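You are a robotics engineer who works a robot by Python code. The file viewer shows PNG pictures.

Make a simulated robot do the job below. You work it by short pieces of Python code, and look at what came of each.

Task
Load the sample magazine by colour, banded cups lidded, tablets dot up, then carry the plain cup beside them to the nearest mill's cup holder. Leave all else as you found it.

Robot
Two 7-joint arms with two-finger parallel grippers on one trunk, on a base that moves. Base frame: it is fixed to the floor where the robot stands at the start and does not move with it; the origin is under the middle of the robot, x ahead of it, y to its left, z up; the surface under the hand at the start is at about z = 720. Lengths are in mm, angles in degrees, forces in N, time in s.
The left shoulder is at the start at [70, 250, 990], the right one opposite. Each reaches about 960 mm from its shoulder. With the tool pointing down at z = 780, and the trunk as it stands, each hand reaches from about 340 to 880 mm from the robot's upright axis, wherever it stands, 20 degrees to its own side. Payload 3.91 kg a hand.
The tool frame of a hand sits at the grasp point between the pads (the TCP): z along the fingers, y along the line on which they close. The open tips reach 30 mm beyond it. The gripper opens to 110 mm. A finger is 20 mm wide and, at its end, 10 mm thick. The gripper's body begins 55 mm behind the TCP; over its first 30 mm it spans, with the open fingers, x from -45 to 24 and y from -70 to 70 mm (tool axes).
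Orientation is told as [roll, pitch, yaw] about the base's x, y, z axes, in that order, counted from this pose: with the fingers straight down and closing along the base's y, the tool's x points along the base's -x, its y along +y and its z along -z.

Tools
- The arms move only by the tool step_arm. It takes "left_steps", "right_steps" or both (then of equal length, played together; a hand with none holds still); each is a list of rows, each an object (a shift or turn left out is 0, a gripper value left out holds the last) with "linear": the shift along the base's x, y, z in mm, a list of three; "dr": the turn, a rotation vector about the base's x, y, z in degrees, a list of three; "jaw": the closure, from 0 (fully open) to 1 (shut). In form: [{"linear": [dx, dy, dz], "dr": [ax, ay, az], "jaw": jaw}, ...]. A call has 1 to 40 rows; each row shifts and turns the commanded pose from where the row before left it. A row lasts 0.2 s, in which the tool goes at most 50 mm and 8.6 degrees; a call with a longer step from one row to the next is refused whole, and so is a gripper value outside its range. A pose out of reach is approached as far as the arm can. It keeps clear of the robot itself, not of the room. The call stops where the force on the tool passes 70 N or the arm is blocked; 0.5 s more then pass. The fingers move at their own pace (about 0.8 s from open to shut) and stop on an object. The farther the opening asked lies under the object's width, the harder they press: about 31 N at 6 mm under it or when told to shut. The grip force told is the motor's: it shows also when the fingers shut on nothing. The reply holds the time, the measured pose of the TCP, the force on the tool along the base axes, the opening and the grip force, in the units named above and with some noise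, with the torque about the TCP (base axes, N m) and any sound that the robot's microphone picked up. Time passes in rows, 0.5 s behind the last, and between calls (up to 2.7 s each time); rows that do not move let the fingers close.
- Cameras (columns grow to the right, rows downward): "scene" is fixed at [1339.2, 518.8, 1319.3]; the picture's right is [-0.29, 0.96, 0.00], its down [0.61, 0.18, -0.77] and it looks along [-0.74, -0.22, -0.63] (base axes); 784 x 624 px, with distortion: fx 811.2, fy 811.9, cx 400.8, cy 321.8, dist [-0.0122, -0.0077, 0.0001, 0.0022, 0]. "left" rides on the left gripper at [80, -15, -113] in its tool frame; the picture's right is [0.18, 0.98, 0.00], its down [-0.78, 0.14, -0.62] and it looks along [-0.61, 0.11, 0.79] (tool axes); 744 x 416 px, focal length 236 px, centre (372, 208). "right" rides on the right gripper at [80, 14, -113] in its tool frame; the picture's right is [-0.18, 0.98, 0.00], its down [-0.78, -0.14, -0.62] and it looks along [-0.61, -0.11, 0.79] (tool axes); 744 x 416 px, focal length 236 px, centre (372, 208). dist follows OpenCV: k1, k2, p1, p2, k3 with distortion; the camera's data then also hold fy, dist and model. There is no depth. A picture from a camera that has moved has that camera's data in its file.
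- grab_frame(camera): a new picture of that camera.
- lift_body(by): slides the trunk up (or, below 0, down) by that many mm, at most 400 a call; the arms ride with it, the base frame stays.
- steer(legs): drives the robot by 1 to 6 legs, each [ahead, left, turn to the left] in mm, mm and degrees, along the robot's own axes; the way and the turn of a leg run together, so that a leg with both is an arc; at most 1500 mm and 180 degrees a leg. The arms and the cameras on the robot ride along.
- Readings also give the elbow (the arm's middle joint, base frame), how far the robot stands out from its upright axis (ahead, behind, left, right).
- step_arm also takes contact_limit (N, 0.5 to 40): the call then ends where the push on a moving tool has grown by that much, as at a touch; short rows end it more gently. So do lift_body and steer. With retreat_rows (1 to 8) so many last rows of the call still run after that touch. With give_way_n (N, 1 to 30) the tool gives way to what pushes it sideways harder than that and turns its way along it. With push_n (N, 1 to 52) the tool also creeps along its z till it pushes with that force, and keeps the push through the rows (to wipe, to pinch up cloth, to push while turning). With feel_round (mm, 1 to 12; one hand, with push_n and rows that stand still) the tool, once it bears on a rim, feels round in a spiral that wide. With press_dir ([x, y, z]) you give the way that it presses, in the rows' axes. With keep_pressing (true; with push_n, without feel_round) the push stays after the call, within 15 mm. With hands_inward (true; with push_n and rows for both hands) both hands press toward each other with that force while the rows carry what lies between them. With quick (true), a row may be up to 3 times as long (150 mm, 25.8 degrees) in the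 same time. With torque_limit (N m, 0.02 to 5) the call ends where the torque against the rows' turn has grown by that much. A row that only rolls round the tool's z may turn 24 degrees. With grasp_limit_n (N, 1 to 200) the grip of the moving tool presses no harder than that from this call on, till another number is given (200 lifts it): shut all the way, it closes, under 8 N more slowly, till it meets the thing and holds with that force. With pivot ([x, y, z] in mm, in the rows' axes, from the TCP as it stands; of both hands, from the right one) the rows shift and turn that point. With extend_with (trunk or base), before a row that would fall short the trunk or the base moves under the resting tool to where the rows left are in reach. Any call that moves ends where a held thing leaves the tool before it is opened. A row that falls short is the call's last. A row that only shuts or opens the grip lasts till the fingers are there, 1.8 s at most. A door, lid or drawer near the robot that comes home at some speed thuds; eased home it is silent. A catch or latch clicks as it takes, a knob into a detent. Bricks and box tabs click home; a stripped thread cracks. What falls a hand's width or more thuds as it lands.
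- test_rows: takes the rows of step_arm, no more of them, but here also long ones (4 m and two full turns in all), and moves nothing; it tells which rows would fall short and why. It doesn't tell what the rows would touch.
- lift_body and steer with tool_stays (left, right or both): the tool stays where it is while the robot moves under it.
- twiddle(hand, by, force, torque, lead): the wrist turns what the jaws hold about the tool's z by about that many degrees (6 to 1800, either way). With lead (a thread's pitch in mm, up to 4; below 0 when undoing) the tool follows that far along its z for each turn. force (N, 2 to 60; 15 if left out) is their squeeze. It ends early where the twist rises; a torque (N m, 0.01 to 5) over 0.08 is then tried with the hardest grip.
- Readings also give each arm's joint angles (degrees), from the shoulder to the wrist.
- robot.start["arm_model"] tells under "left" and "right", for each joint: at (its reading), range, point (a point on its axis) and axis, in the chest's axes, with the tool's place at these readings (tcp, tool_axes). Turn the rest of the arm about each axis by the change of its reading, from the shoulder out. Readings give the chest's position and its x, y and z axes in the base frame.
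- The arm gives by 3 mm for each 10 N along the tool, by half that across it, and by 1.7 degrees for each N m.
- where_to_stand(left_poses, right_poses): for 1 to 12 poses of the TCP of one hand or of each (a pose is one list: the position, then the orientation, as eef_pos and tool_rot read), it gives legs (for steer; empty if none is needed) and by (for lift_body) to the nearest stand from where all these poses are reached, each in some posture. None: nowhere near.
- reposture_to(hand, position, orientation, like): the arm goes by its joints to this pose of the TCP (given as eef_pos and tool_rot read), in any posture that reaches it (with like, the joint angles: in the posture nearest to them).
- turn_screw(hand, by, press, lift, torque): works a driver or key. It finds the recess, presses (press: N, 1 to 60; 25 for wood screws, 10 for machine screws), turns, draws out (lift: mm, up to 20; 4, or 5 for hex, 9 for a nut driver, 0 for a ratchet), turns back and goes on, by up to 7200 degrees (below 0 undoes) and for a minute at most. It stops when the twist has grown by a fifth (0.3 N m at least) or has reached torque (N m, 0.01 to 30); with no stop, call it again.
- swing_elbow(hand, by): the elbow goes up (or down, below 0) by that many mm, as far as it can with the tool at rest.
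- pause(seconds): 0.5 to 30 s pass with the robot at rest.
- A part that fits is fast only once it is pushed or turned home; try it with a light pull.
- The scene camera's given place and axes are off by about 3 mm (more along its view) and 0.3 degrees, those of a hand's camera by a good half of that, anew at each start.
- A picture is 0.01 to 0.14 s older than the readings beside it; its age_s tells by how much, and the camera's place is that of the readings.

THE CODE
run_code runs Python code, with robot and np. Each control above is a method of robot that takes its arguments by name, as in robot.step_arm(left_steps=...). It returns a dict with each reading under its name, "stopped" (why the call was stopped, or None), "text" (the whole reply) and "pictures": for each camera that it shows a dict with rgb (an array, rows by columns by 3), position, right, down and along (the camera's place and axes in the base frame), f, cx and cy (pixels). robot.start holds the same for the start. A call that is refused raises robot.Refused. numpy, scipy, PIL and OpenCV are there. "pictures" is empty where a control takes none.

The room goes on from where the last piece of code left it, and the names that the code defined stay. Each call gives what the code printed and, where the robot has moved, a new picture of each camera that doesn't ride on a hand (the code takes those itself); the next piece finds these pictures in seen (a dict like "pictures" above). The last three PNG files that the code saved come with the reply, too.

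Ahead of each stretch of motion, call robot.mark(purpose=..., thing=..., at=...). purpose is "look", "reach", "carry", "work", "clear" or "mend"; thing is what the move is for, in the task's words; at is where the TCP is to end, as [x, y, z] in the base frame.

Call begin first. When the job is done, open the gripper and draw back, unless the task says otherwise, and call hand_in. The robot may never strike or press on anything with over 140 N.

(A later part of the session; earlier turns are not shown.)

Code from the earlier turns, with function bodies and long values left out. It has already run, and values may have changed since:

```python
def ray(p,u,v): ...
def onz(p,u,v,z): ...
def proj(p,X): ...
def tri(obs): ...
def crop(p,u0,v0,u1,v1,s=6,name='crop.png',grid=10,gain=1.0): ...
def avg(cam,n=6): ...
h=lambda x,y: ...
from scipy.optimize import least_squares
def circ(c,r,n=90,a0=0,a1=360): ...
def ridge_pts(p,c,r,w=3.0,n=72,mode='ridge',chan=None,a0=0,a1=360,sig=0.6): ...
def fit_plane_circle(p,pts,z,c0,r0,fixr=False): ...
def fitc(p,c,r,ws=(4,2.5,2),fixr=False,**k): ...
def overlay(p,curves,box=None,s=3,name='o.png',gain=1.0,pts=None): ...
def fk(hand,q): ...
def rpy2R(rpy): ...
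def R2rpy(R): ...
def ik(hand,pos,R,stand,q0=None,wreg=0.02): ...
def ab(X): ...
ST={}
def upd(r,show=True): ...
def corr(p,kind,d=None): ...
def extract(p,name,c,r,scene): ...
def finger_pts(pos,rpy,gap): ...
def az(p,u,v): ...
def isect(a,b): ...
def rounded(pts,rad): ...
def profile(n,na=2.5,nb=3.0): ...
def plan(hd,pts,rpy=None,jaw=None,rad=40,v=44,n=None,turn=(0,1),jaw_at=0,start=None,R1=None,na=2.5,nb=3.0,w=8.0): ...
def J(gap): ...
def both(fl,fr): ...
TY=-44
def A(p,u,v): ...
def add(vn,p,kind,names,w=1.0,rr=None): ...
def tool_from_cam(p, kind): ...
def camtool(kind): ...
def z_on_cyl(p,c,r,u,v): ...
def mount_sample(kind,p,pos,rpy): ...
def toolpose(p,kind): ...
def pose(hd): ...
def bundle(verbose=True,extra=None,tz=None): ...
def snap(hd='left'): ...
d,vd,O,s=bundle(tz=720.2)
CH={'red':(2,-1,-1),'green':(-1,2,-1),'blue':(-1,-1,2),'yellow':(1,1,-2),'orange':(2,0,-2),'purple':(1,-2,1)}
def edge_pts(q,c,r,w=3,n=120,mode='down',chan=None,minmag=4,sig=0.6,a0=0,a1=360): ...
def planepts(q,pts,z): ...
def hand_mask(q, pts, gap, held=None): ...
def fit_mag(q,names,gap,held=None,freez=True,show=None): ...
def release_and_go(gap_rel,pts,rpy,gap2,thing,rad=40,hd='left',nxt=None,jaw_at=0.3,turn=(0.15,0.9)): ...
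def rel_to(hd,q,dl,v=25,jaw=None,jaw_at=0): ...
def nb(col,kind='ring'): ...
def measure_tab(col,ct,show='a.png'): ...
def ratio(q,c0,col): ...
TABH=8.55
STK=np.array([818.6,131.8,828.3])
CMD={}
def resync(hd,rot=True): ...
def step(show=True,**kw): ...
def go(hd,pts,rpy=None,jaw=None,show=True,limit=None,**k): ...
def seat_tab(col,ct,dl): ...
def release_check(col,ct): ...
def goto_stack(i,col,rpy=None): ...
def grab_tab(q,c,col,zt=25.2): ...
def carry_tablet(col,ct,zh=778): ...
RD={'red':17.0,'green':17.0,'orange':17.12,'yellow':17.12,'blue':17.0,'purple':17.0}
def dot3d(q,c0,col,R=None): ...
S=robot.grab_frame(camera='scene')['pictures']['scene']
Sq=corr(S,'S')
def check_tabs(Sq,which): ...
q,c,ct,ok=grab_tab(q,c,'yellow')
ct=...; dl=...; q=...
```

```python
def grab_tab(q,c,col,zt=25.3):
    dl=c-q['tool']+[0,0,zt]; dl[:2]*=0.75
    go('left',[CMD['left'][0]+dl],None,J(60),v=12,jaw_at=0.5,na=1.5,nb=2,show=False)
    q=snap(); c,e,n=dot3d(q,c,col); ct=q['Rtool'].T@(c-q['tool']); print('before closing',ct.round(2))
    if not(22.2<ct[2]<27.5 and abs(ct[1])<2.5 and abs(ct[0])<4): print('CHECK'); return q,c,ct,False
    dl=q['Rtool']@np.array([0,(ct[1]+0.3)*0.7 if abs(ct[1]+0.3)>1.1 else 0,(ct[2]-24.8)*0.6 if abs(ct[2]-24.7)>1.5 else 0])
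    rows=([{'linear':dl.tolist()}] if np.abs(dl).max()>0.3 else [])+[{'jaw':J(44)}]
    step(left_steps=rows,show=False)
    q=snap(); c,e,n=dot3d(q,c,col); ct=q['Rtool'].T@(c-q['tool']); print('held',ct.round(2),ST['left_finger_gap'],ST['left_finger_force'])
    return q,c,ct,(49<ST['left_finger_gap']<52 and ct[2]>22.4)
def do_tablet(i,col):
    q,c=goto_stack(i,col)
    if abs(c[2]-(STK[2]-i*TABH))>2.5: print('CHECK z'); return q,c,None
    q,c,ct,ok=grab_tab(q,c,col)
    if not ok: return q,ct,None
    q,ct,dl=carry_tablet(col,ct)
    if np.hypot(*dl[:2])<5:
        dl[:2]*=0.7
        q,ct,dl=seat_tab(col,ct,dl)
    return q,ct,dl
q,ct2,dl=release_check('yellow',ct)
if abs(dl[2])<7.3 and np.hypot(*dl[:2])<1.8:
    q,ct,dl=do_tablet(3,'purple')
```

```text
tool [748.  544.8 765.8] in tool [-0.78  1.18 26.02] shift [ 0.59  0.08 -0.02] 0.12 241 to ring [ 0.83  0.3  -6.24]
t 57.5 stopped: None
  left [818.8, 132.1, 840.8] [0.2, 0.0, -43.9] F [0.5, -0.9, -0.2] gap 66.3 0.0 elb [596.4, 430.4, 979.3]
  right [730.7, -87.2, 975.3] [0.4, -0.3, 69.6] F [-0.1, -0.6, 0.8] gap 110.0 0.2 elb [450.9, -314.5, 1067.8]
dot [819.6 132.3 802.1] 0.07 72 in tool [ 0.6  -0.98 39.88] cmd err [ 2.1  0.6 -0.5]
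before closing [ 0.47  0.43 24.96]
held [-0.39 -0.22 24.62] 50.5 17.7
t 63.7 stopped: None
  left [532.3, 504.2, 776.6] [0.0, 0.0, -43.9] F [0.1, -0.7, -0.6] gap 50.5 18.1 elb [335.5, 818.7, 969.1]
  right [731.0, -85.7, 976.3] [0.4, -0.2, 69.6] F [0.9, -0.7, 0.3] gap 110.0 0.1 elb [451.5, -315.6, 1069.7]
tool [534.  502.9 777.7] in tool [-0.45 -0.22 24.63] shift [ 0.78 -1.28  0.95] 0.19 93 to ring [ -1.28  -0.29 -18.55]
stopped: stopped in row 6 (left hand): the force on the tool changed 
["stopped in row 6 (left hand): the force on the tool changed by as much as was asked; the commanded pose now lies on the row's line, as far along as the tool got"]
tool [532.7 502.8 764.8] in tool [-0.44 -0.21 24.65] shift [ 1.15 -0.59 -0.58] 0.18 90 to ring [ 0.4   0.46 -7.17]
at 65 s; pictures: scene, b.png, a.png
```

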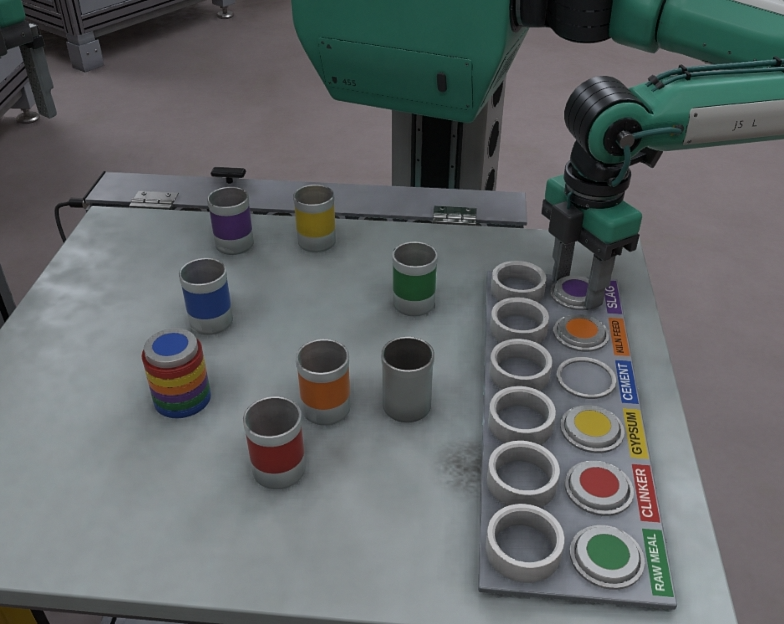

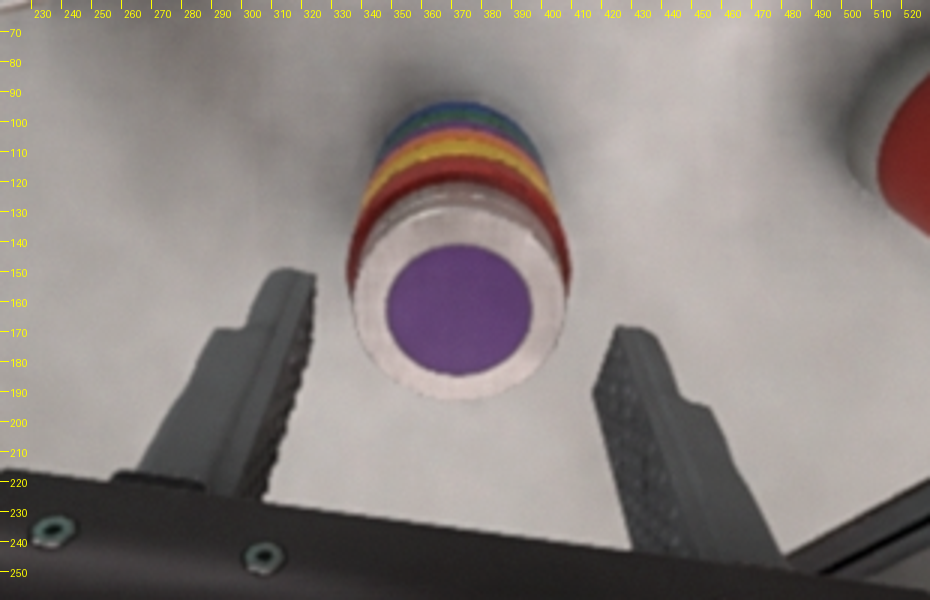

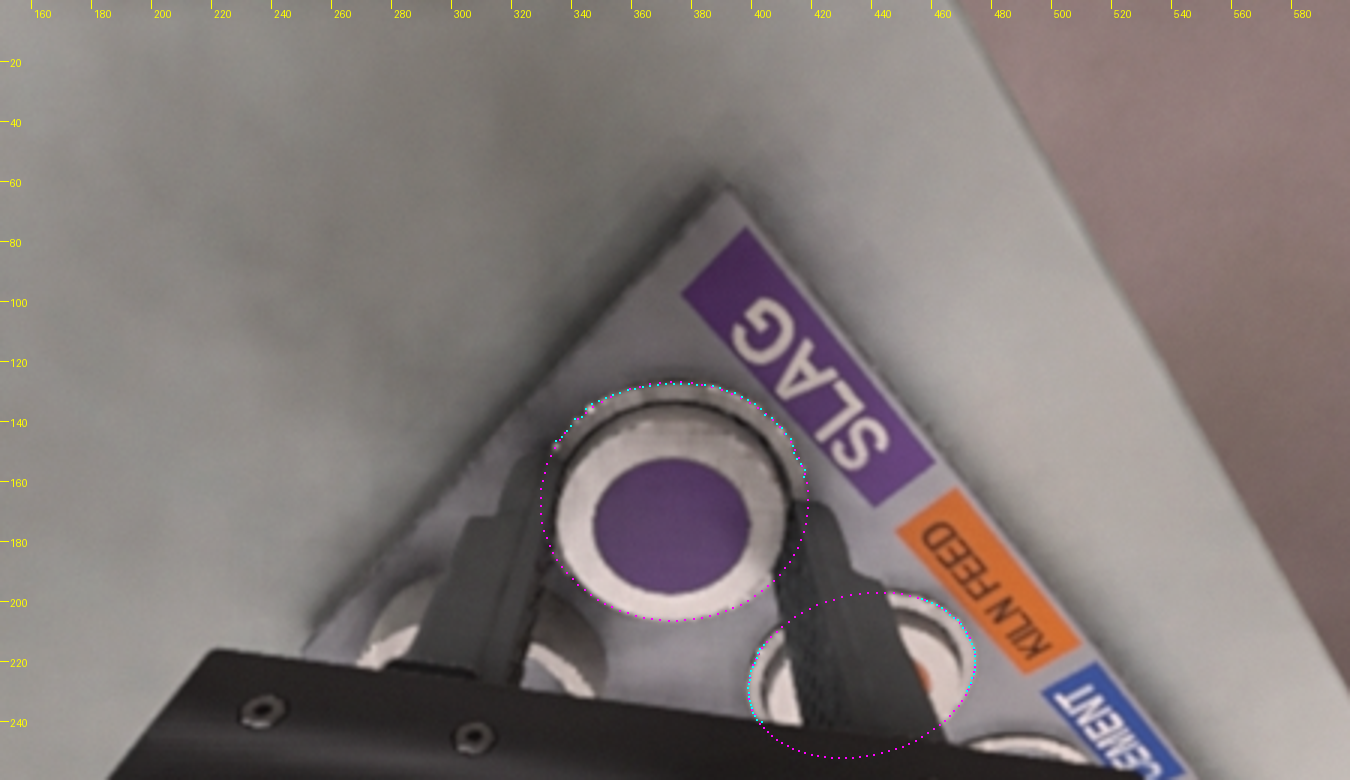

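```python
S=robot.grab_frame(camera='scene')['pictures']['scene']
q,ct2,dl=release_check('purple',ct)
if abs(dl[2])<7.3 and np.hypot(*dl[:2])<1.8:
    q,c=goto_stack(4,'blue')
crop(S,125,310,225,425,s=9,name='c.png',gain=1.3)
```

```text
tool [531.7 503.7 765.2] in tool [-1.12 -0.49 25.91] shift [ 0.13 -1.09  0.42] 0.21 76 to ring [ 0.09 -0.21 -5.31]
t 70.2 stopped: None
  left [818.6, 134.0, 832.9] [-0.1, 0.1, -43.9] F [-0.2, 0.1, 0.6] gap 66.5 0.0 elb [596.3, 435.3, 980.4]
  right [730.4, -87.0, 975.5] [0.5, -0.2, 69.6] F [-0.7, -0.3, 0.1] gap 110.0 0.1 elb [449.9, -315.6, 1065.8]
dot [819.6 131.3 795.1] 0.01 72 in tool [-1.37 -2.08 38.56] cmd err [ 1.5  1.9 -0.3]
at 70 s; pictures: scene, a.png, b.png, c.png
```

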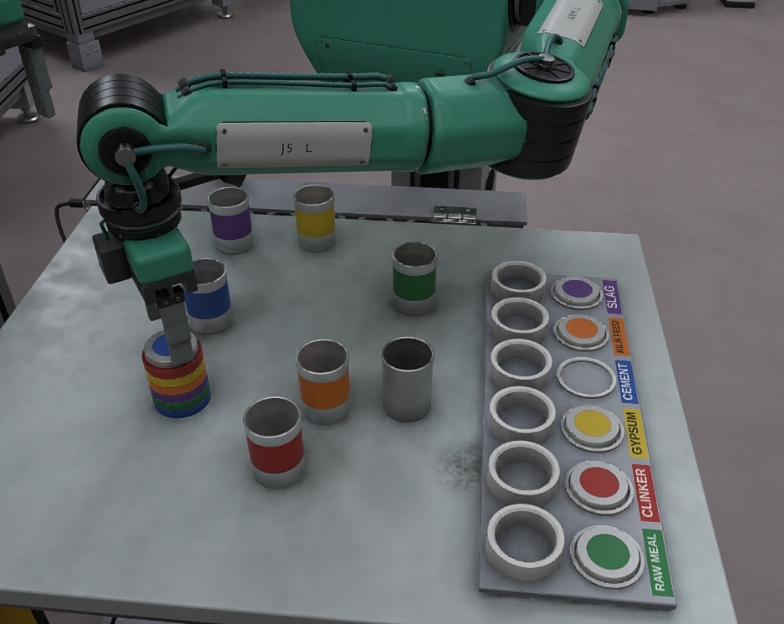

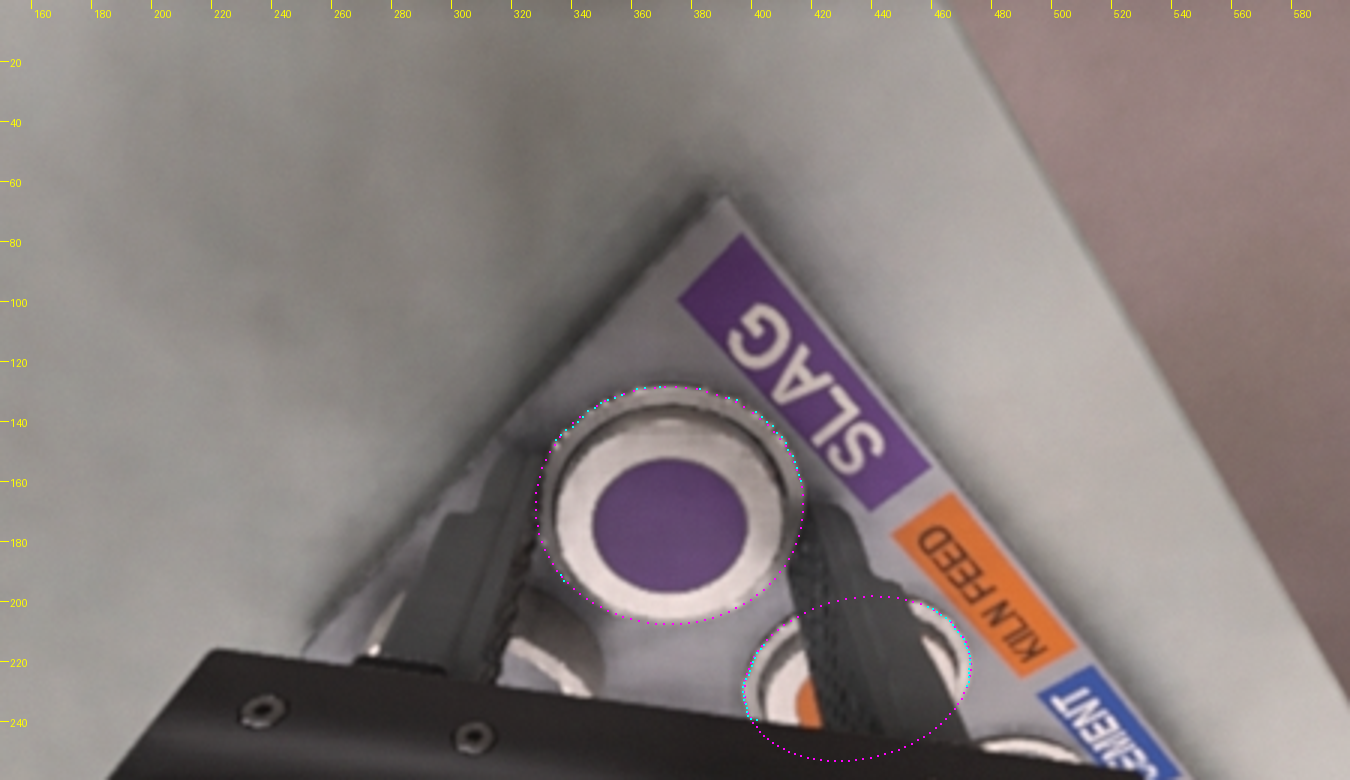

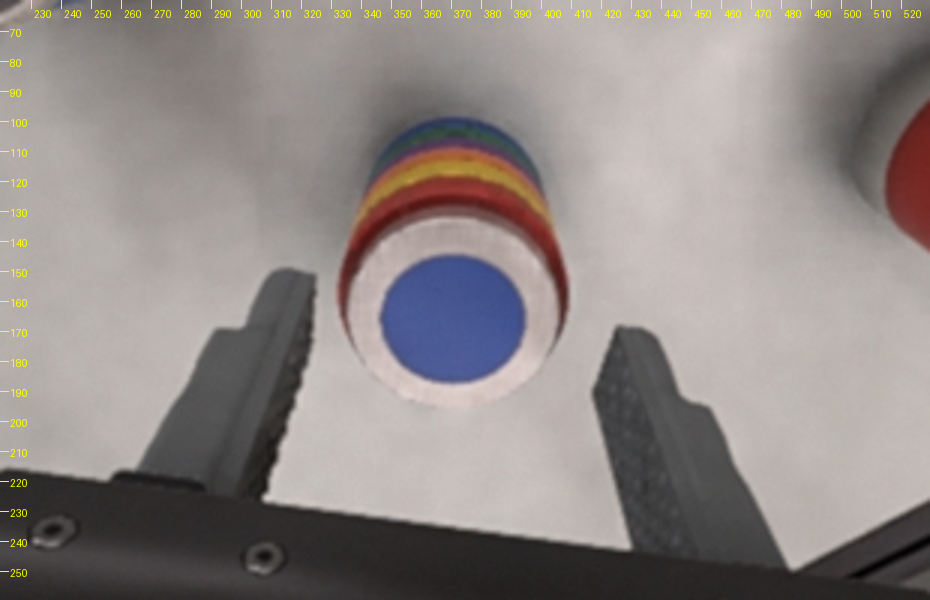

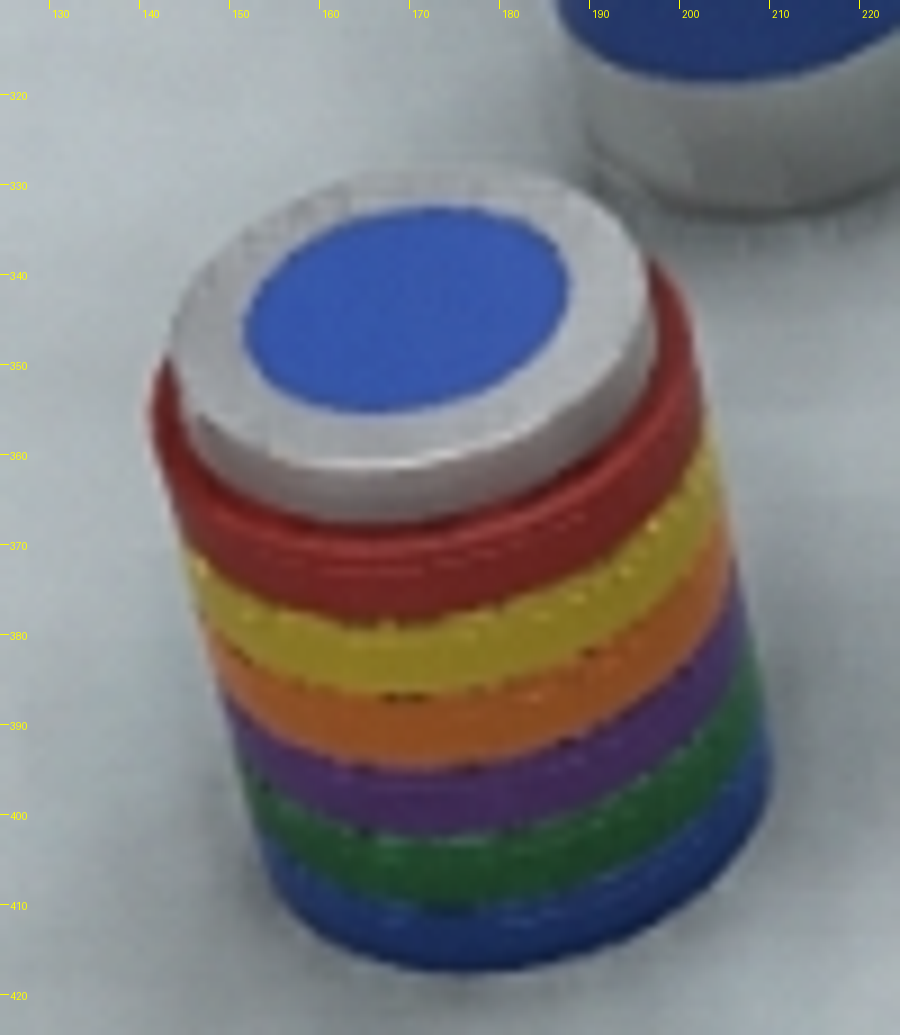

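```python
q,c,ct,ok=grab_tab(q,c,'blue')
if ok:
    q,ct,dl=carry_tablet('blue',ct)
    if np.hypot(*dl[:2])<5:
        dl[:2]*=0.7
        q,ct,dl=seat_tab('blue',ct,dl)
S=robot.grab_frame(camera='scene')['pictures']['scene']
crop(S,125,310,225,425,s=9,name='c.png',gain=1.3)
```

```text
before closing [-0.61  1.16 26.  ]
held [-0.92 -0.41 25.35] 50.3 17.8
t 74.7 stopped: stopped in row 12 (left hand): the held thing left the tool; the commanded pose is now the measured one
  left [696.8, 470.2, 845.6] [0.1, 0.1, -43.8] F [-0.1, 0.0, -0.4] gap 44.6 0.0 elb [456.5, 746.9, 967.7]
  right [732.4, -87.6, 973.6] [0.6, -0.2, 69.6] F [-1.2, -0.4, -0.3] gap 110.0 0.0 elb [451.3, -315.4, 1066.5]
['stopped in row 12 (left hand): the held thing left the tool; the commanded pose is now the measured one']
tool [699.7 470.3 846.7] in tool [-2.240e+00 -1.000e-02  2.961e+01] shift [ 2.18 -0.19  0.68] 0.14 286 to ring [-22.01  62.33 -82.83]
at 75 s; pictures: scene, a.png, c.png
```

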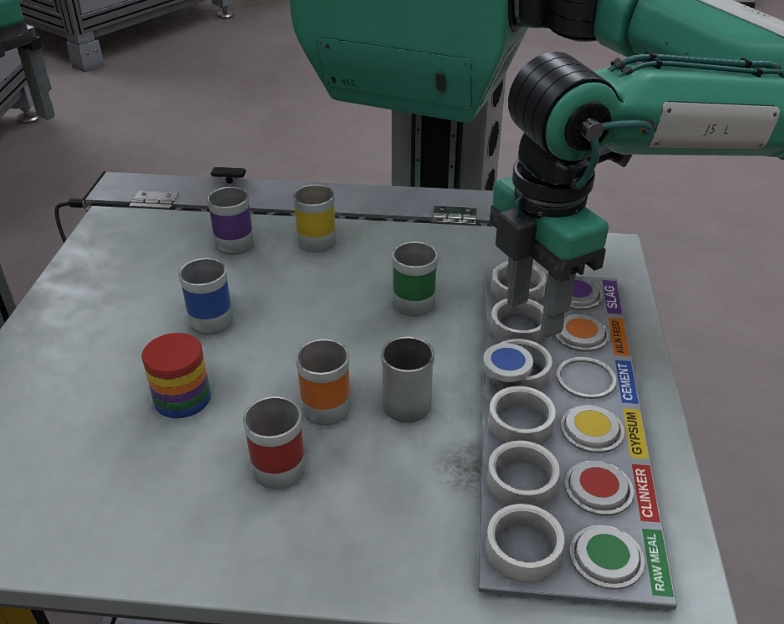

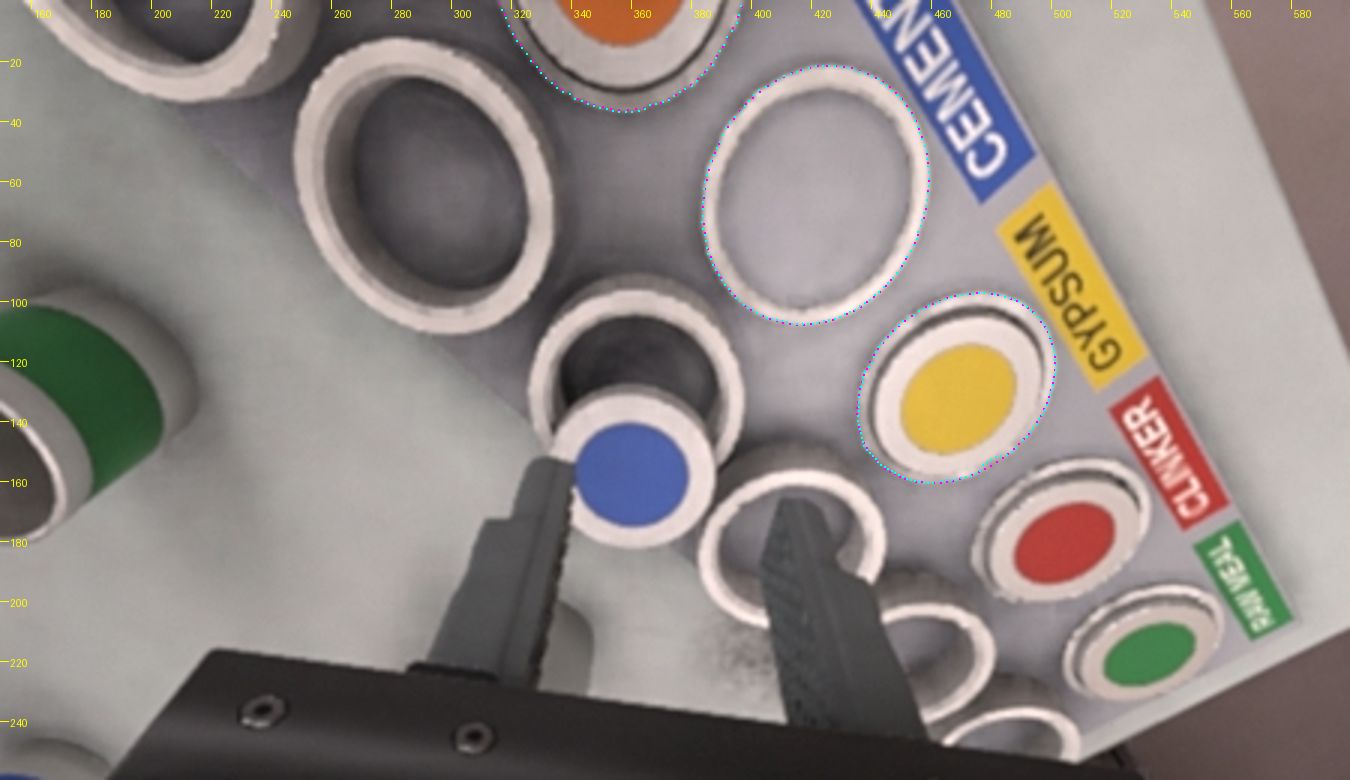

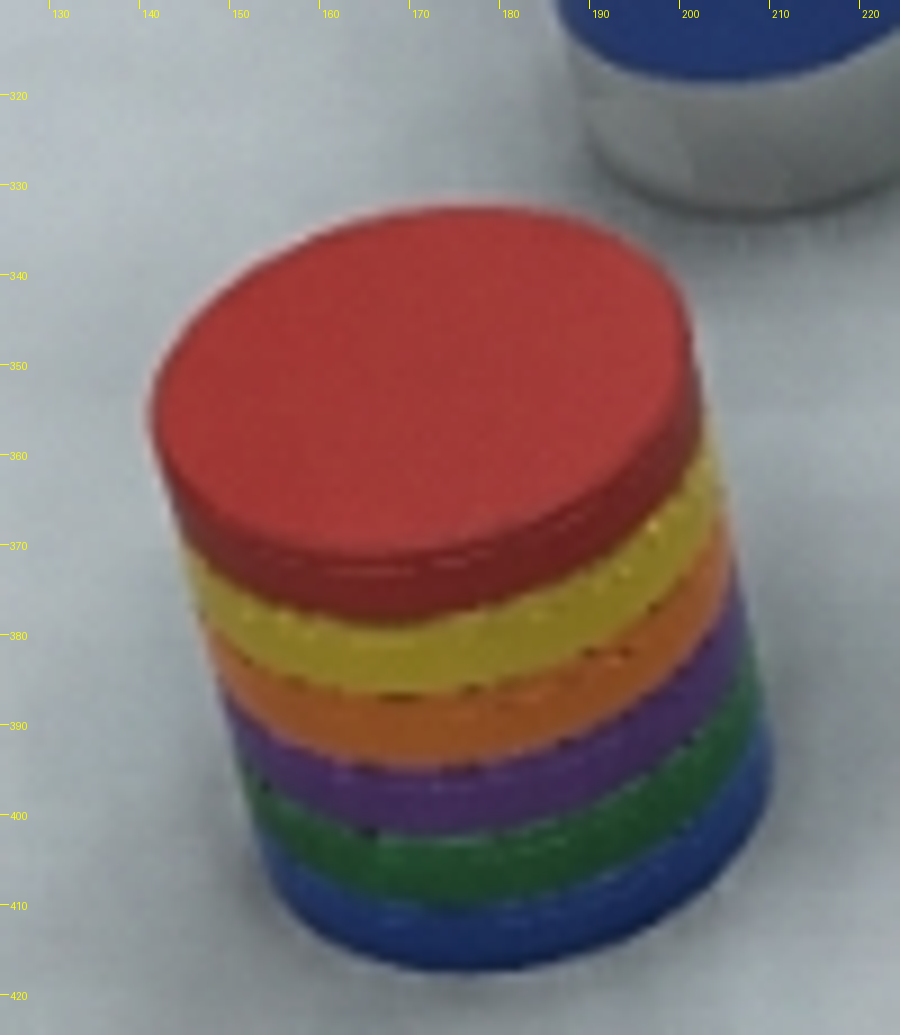

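```python
q=snap(); S=robot.grab_frame(camera='scene')['pictures']['scene']; Sq=corr(S,'S')
X,res=tri([(Sq,508,359),(q,150+632/3-.5,475/3-.5)]); print(X,res)
c1,r1,e1,p1=fitc(Sq,X,17,ws=(6,3,2),mode='down',chan=CH['blue']); c2,r2,e2,p2=fitc(q,X,17,ws=(6,3,2),mode='down',chan=CH['blue'])
print(c1,r1,e1,c2,r2,e2)
def fit_disc(obs,c0,r0,n0=(0,0)):
    def f(x):
        n=np.array([x[3],x[4],1.]); n/=np.linalg.norm(n); out=[]
        for j,(p,pts) in enumerate(obs):
            D=np.array([ray(p,u,v) for u,v in pts]); o=np.array(p['position']); t=((x[:3]-o)@n)/(D@n)
            out.append(np.linalg.norm(o+D*t[:,None]-x[:3],axis=1)-x[5+j])
        return np.concatenate(out)
    s=least_squares(f,np.r_[c0,n0,[r0]*len(obs)],loss='cauchy',f_scale=0.2); return s.x,np.median(np.abs(s.fun))
x,e=fit_disc([(Sq,p1),(q,p2)],X,17); print(x.round(3),e,'tilt',np.degrees(np.arctan(x[3:5])))
sh,e,n=fit_mag(q,['ring_blue','ring_yellow','ring_orange'],44.6); print('shift',sh,'socket',O['sock_blue'],'offset',x[:3]-O['sock_blue'])
crop(S,465,320,575,410,s=10,name='a.png'); crop(q,300,80,450,210,s=8,name='b.png')
```

```text
[706.582638   450.98287053 761.99788663] [np.float64(0.3222143871794623), np.float64(0.32221438717943685)]
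[705.73522982 450.26380538 761.99788663] 17.191609969947926 0.009622053441548317 [707.24298791 450.79282249 761.99788663] 17.048789281763398 0.013400196153519062
[ 7.06830e+02  4.50978e+02  7.62952e+02 -1.80000e-02 -3.00000e-03
  1.76550e+01  1.69070e+01] 0.1052951624155476 tilt [-1.04964841 -0.17224351]
shift [ 2.17005342 -0.19712036  0.69629415] socket [690.30394816 462.73131223 752.14216345] offset [ 16.52577565 -11.75327235  10.80957638]
at 75 s; pictures: a.png, b.png
```

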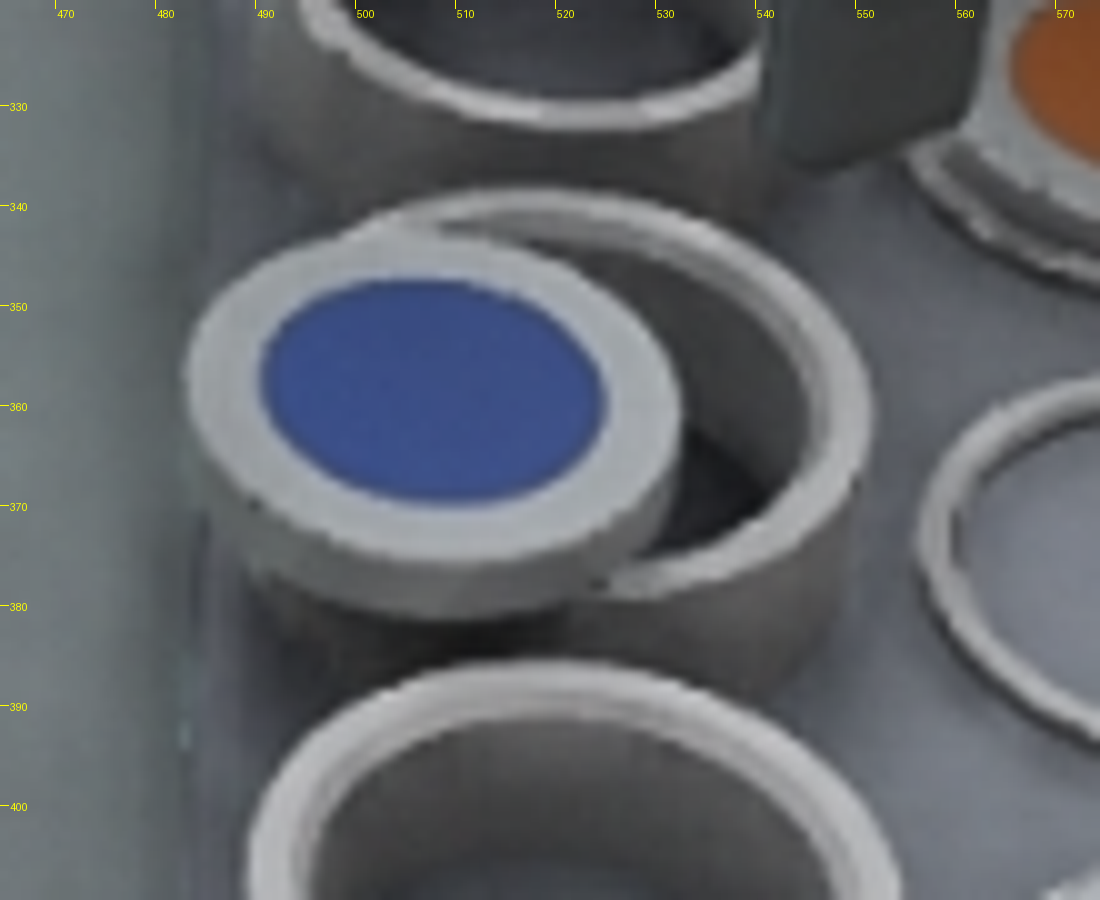

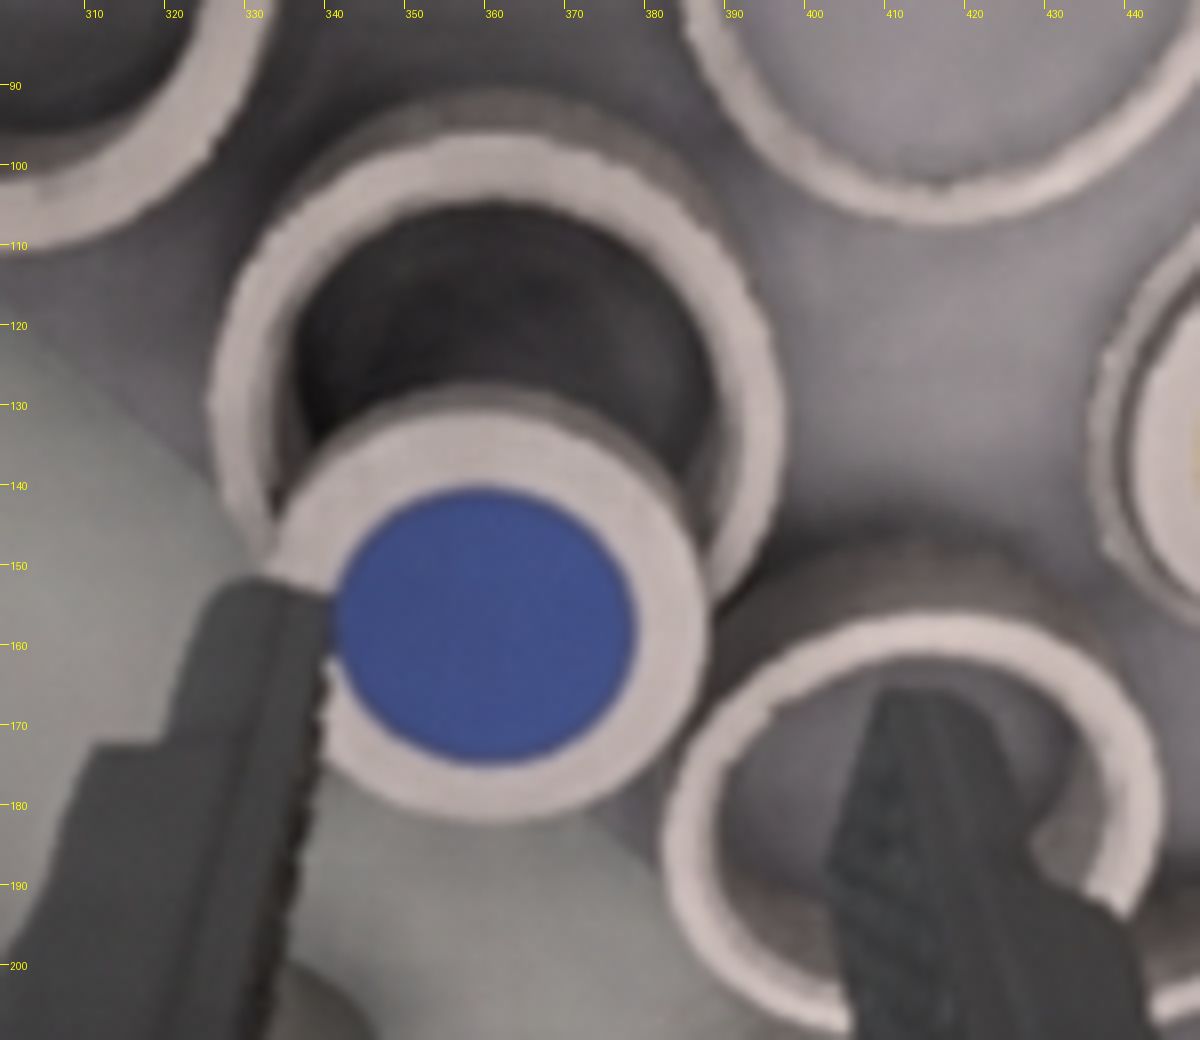

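```python
B=np.array([705.6,450.7,761.5])
robot.mark(purpose='mend',thing='blue tablet',at=[705.6,450.7,785])
go('left',[[B[0],B[1],822],[B[0],B[1],802]],[0,0,TY],J(68),rad=15,v=20)
q=snap(); c,e,n=dot3d(q,B,'blue'); print(c.round(1),e,'in tool',(q['Rtool'].T@(c-q['tool'])).round(2))
sh,e,n=fit_mag(q,['ring_blue','ring_yellow','ring_orange','ring_red'],68); print('shift',sh.round(2),'top over socket',c[2]-O['sock_blue'][2]-sh[2])
crop(q,220,60,530,260,s=4,name='b.png',gain=1.2)
```

```text
t 76.8 stopped: None
  left [704.0, 450.6, 803.5] [0.0, 0.0, -43.8] F [0.4, -0.2, -0.7] gap 67.9 0.0 elb [466.0, 736.5, 955.4]
  right [730.1, -86.0, 975.1] [0.3, -0.2, 69.5] F [0.7, 0.0, -0.2] gap 110.0 0.1 elb [450.1, -312.8, 1068.5]
[705.3 450.7 763.4] 0.0014557557592844717 in tool [-0.82  0.45 40.39]
shift [ 0.85 -0.62  1.07] top over socket 10.186703035452563
at 77 s; pictures: scene, b.png
```

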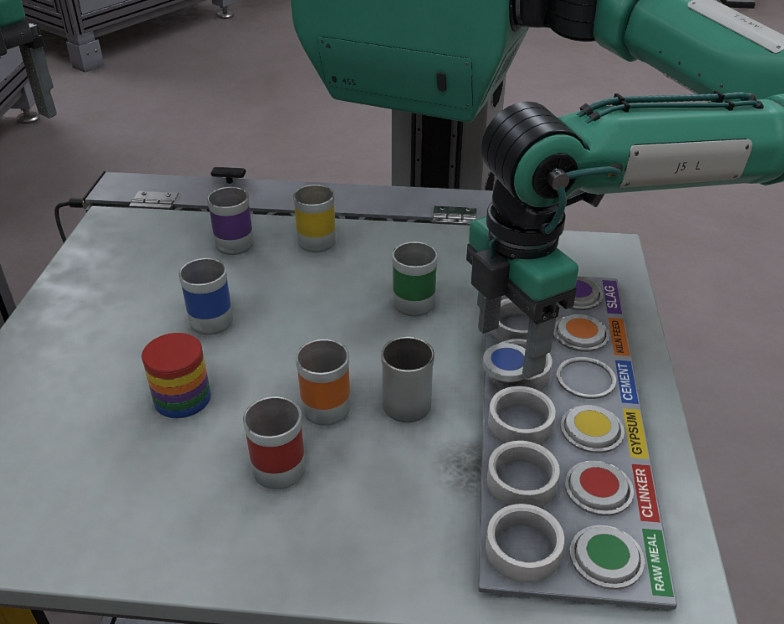

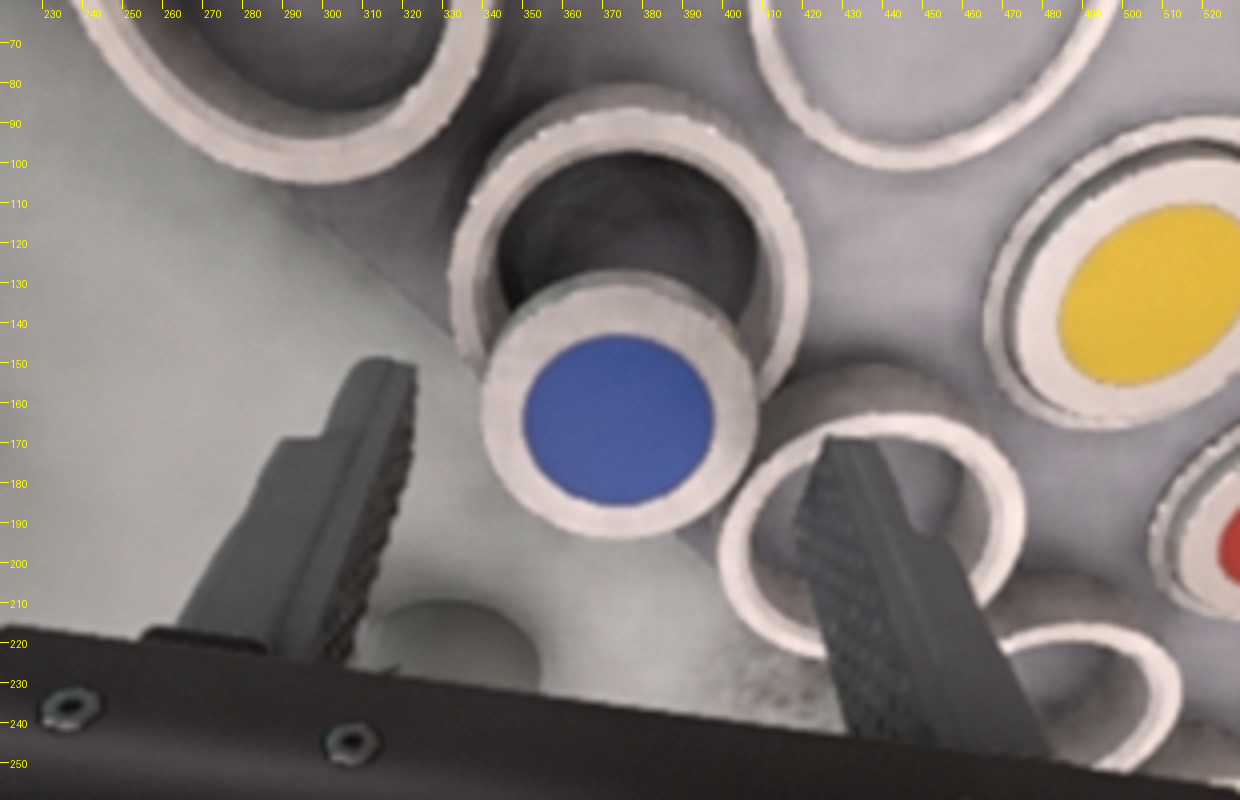

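```python
RD['blue']=17.13
c,e,n=dot3d(q,B,'blue')
dl=c-q['tool']+[0,0,23.6]; dl[:2]*=0.75
go('left',[CMD['left'][0]+dl],None,J(60),v=8,jaw_at=0.5,na=1.5,nb=2,show=False,limit=3)
q=snap(); c,e,n=dot3d(q,c,'blue'); ct=q['Rtool'].T@(c-q['tool']); print('before closing',ct.round(2))
if 21<ct[2]<24.6 and abs(ct[1])<2:
    step(left_steps=[{'jaw':J(44)}],grasp_limit_n=22)
    q=snap(); c,e,n=dot3d(q,c,'blue'); ct=q['Rtool'].T@(c-q['tool']); print('held',ct.round(2))
```

```text
before closing [ 0.36  0.59 22.27]
t 79.7 stopped: None
  left [704.2, 450.7, 782.9] [0.1, 0.1, -43.8] F [0.1, -0.1, 0.1] gap 50.5 18.6 elb [467.3, 739.3, 948.1]
  right [730.1, -85.9, 975.1] [0.3, -0.2, 69.5] F [0.0, 0.4, 0.5] gap 110.0 0.1 elb [450.1, -312.8, 1068.5]
held [ 0.22 -0.27 22.42]
at 80 s; pictures: scene
```

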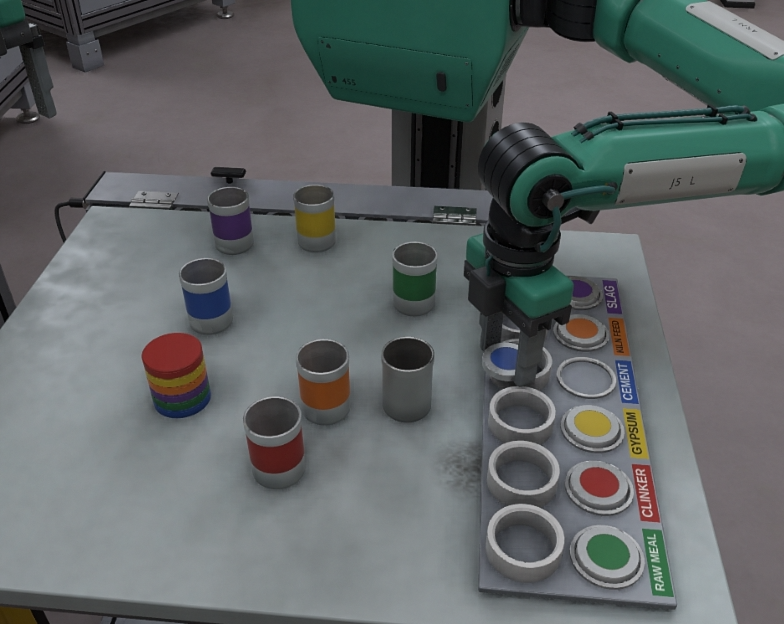

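```python
p0=CMD['left'][0]; T=O['ring_blue']-rpy2R([0,0,TY])@[ct[0],ct[1],0]
robot.mark(purpose='carry',thing='blue tablet',at=[float(T[0]),float(T[1]),764])
go('left',[[p0[0],p0[1],805],[T[0],T[1],805],[T[0],T[1],776]],[0,0,TY],rad=[15,18],v=25)
q,ct,dl=measure_tab('blue',ct)
if np.hypot(*dl[:2])<5:
    dl[:2]*=0.7
    q,ct,dl=seat_tab('blue',ct,dl)
```

```text
t 81.5 stopped: None
  left [675.9, 530.4, 774.8] [0.0, 0.1, -44.0] F [0.5, 0.2, -1.3] gap 50.5 17.8 elb [405.3, 786.9, 952.9]
  right [730.1, -85.6, 975.2] [0.3, -0.2, 69.5] F [0.1, -0.1, 0.1] gap 110.0 0.1 elb [450.1, -312.8, 1068.5]
tool [676.4 529.6 777.8] in tool [ 0.17 -0.25 22.51] shift [ 0.4  -1.75  0.31] 0.16 256 to ring [  1.41   0.05 -21.44]
stopped: stopped in row 5 (left hand): the force on the tool changed 
tool [678.1 530.4 765.1] in tool [ 0.22 -0.26 22.44] shift [ 1.56 -1.08 -0.05] 0.16 241 to ring [ 0.95 -0.18 -9.14]
at 83 s; pictures: scene, a.png
```

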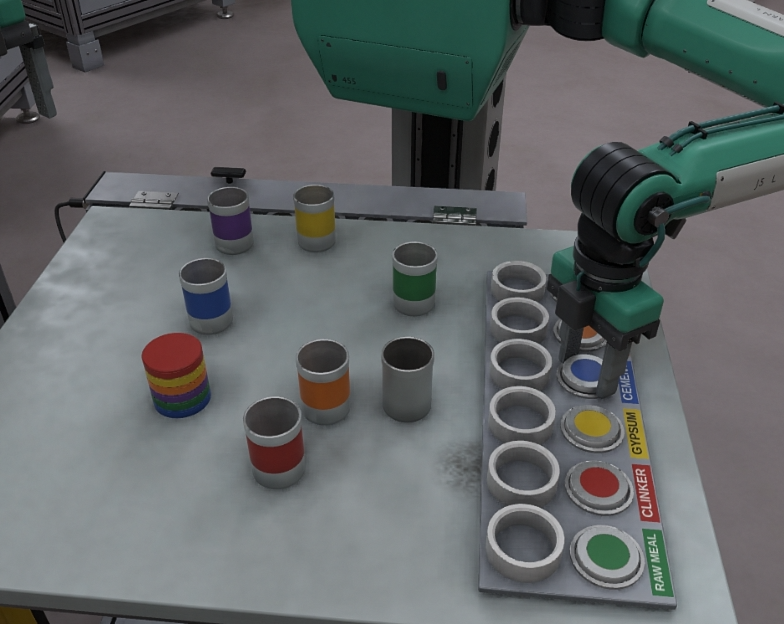

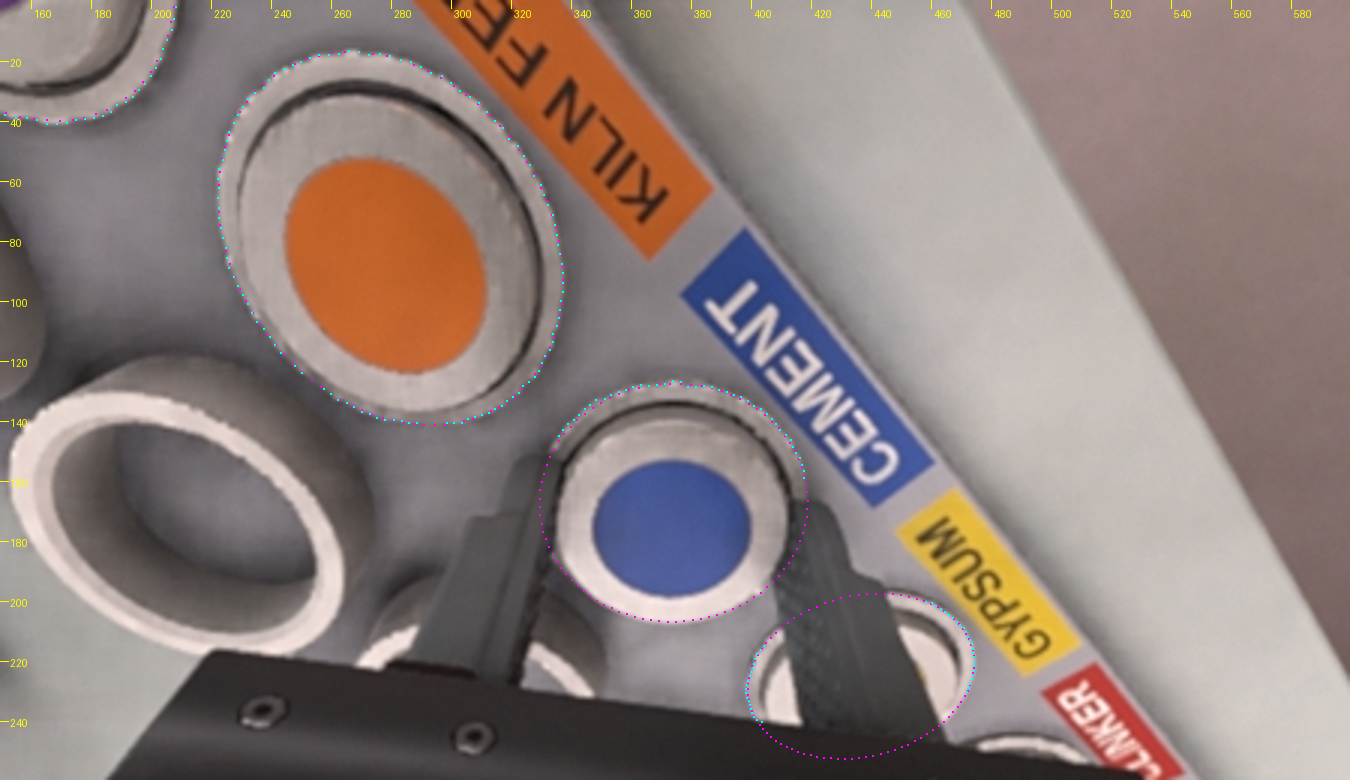

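```python
CY=-20
def cup3d(q,c0,gap,R=24.75,fixz=None):
    c=np.array(c0,float); r=R
    for w in(5,3,2):
        pts=ridge_pts(q,c,r,w=w,n=90,sig=0.8); pts=pts[hand_mask(q,pts,gap)]
        c,r,e=fit_plane_circle(q,pts,c[2],c,r)
    o=np.array(q['position']); c3=o+(c-o)*R/r
    return c3,c,r,e,pts
def goto_cup(col,zlift=850):
    p0=CMD['left'][0]; G=O['cup_'+col]; zh=G[2]+30+14
    robot.mark(purpose='reach',thing=col+' cup',at=[float(G[0]),float(G[1]),float(G[2]+4)])
    go('left',[[p0[0],p0[1],zlift+10],[G[0],G[1],zh+28],[G[0],G[1],zh]],[0,0,CY],J(70),rad=[30,22],jaw_at=0.3,nb=3.5,turn=(0.2,0.9))
    q=snap(); c3,c,r,e,pts=cup3d(q,G,70)
    print('rim by size',c3.round(1),'at z',c.round(1),round(r,2),round(e,2),'in tool',(q['Rtool'].T@(c-q['tool'])).round(2),'cmd err',(q['tool']-CMD['left'][0]).round(1))
    overlay(q,[circ(c,r)],box=(220,60,530,260),s=3,name='b.png',gain=1.2)
    return q,c
q,ct2,dl=release_check('blue',ct+[0,0,1.5])
if abs(dl[2])<7.5 and np.hypot(*dl[:2])<1.8:
    q,c=goto_cup('green')
S=robot.grab_frame(camera='scene')['pictures']['scene']; crop(S,470,250,700,620,s=4,name='c.png',grid=20)
```

```text
tool [677.6 530.  766.5] in tool [ 0.78  0.78 25.5 ] shift [ 1.46 -0.27  1.46] 0.15 244 to ring [ 0.95 -0.05 -5.97]
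t 86.3 stopped: None
  left [594.5, 319.9, 833.6] [0.4, -0.3, -19.9] F [0.2, -0.2, 0.4] gap 70.3 0.1 elb [523.9, 676.3, 960.3]
  right [730.0, -86.4, 975.0] [0.3, -0.2, 69.5] F [0.0, -0.4, 0.4] gap 110.0 0.1 elb [452.6, -314.3, 1070.3]
rim by size [595.8 318.  790.7] at z [595.3 318.1 791.7] 24.59 0.22 in tool [ 0.31 -1.21 44.71] cmd err [ 1.9 -0.1  0.7]
at 86 s; pictures: scene, a.png, b.png, c.png
```

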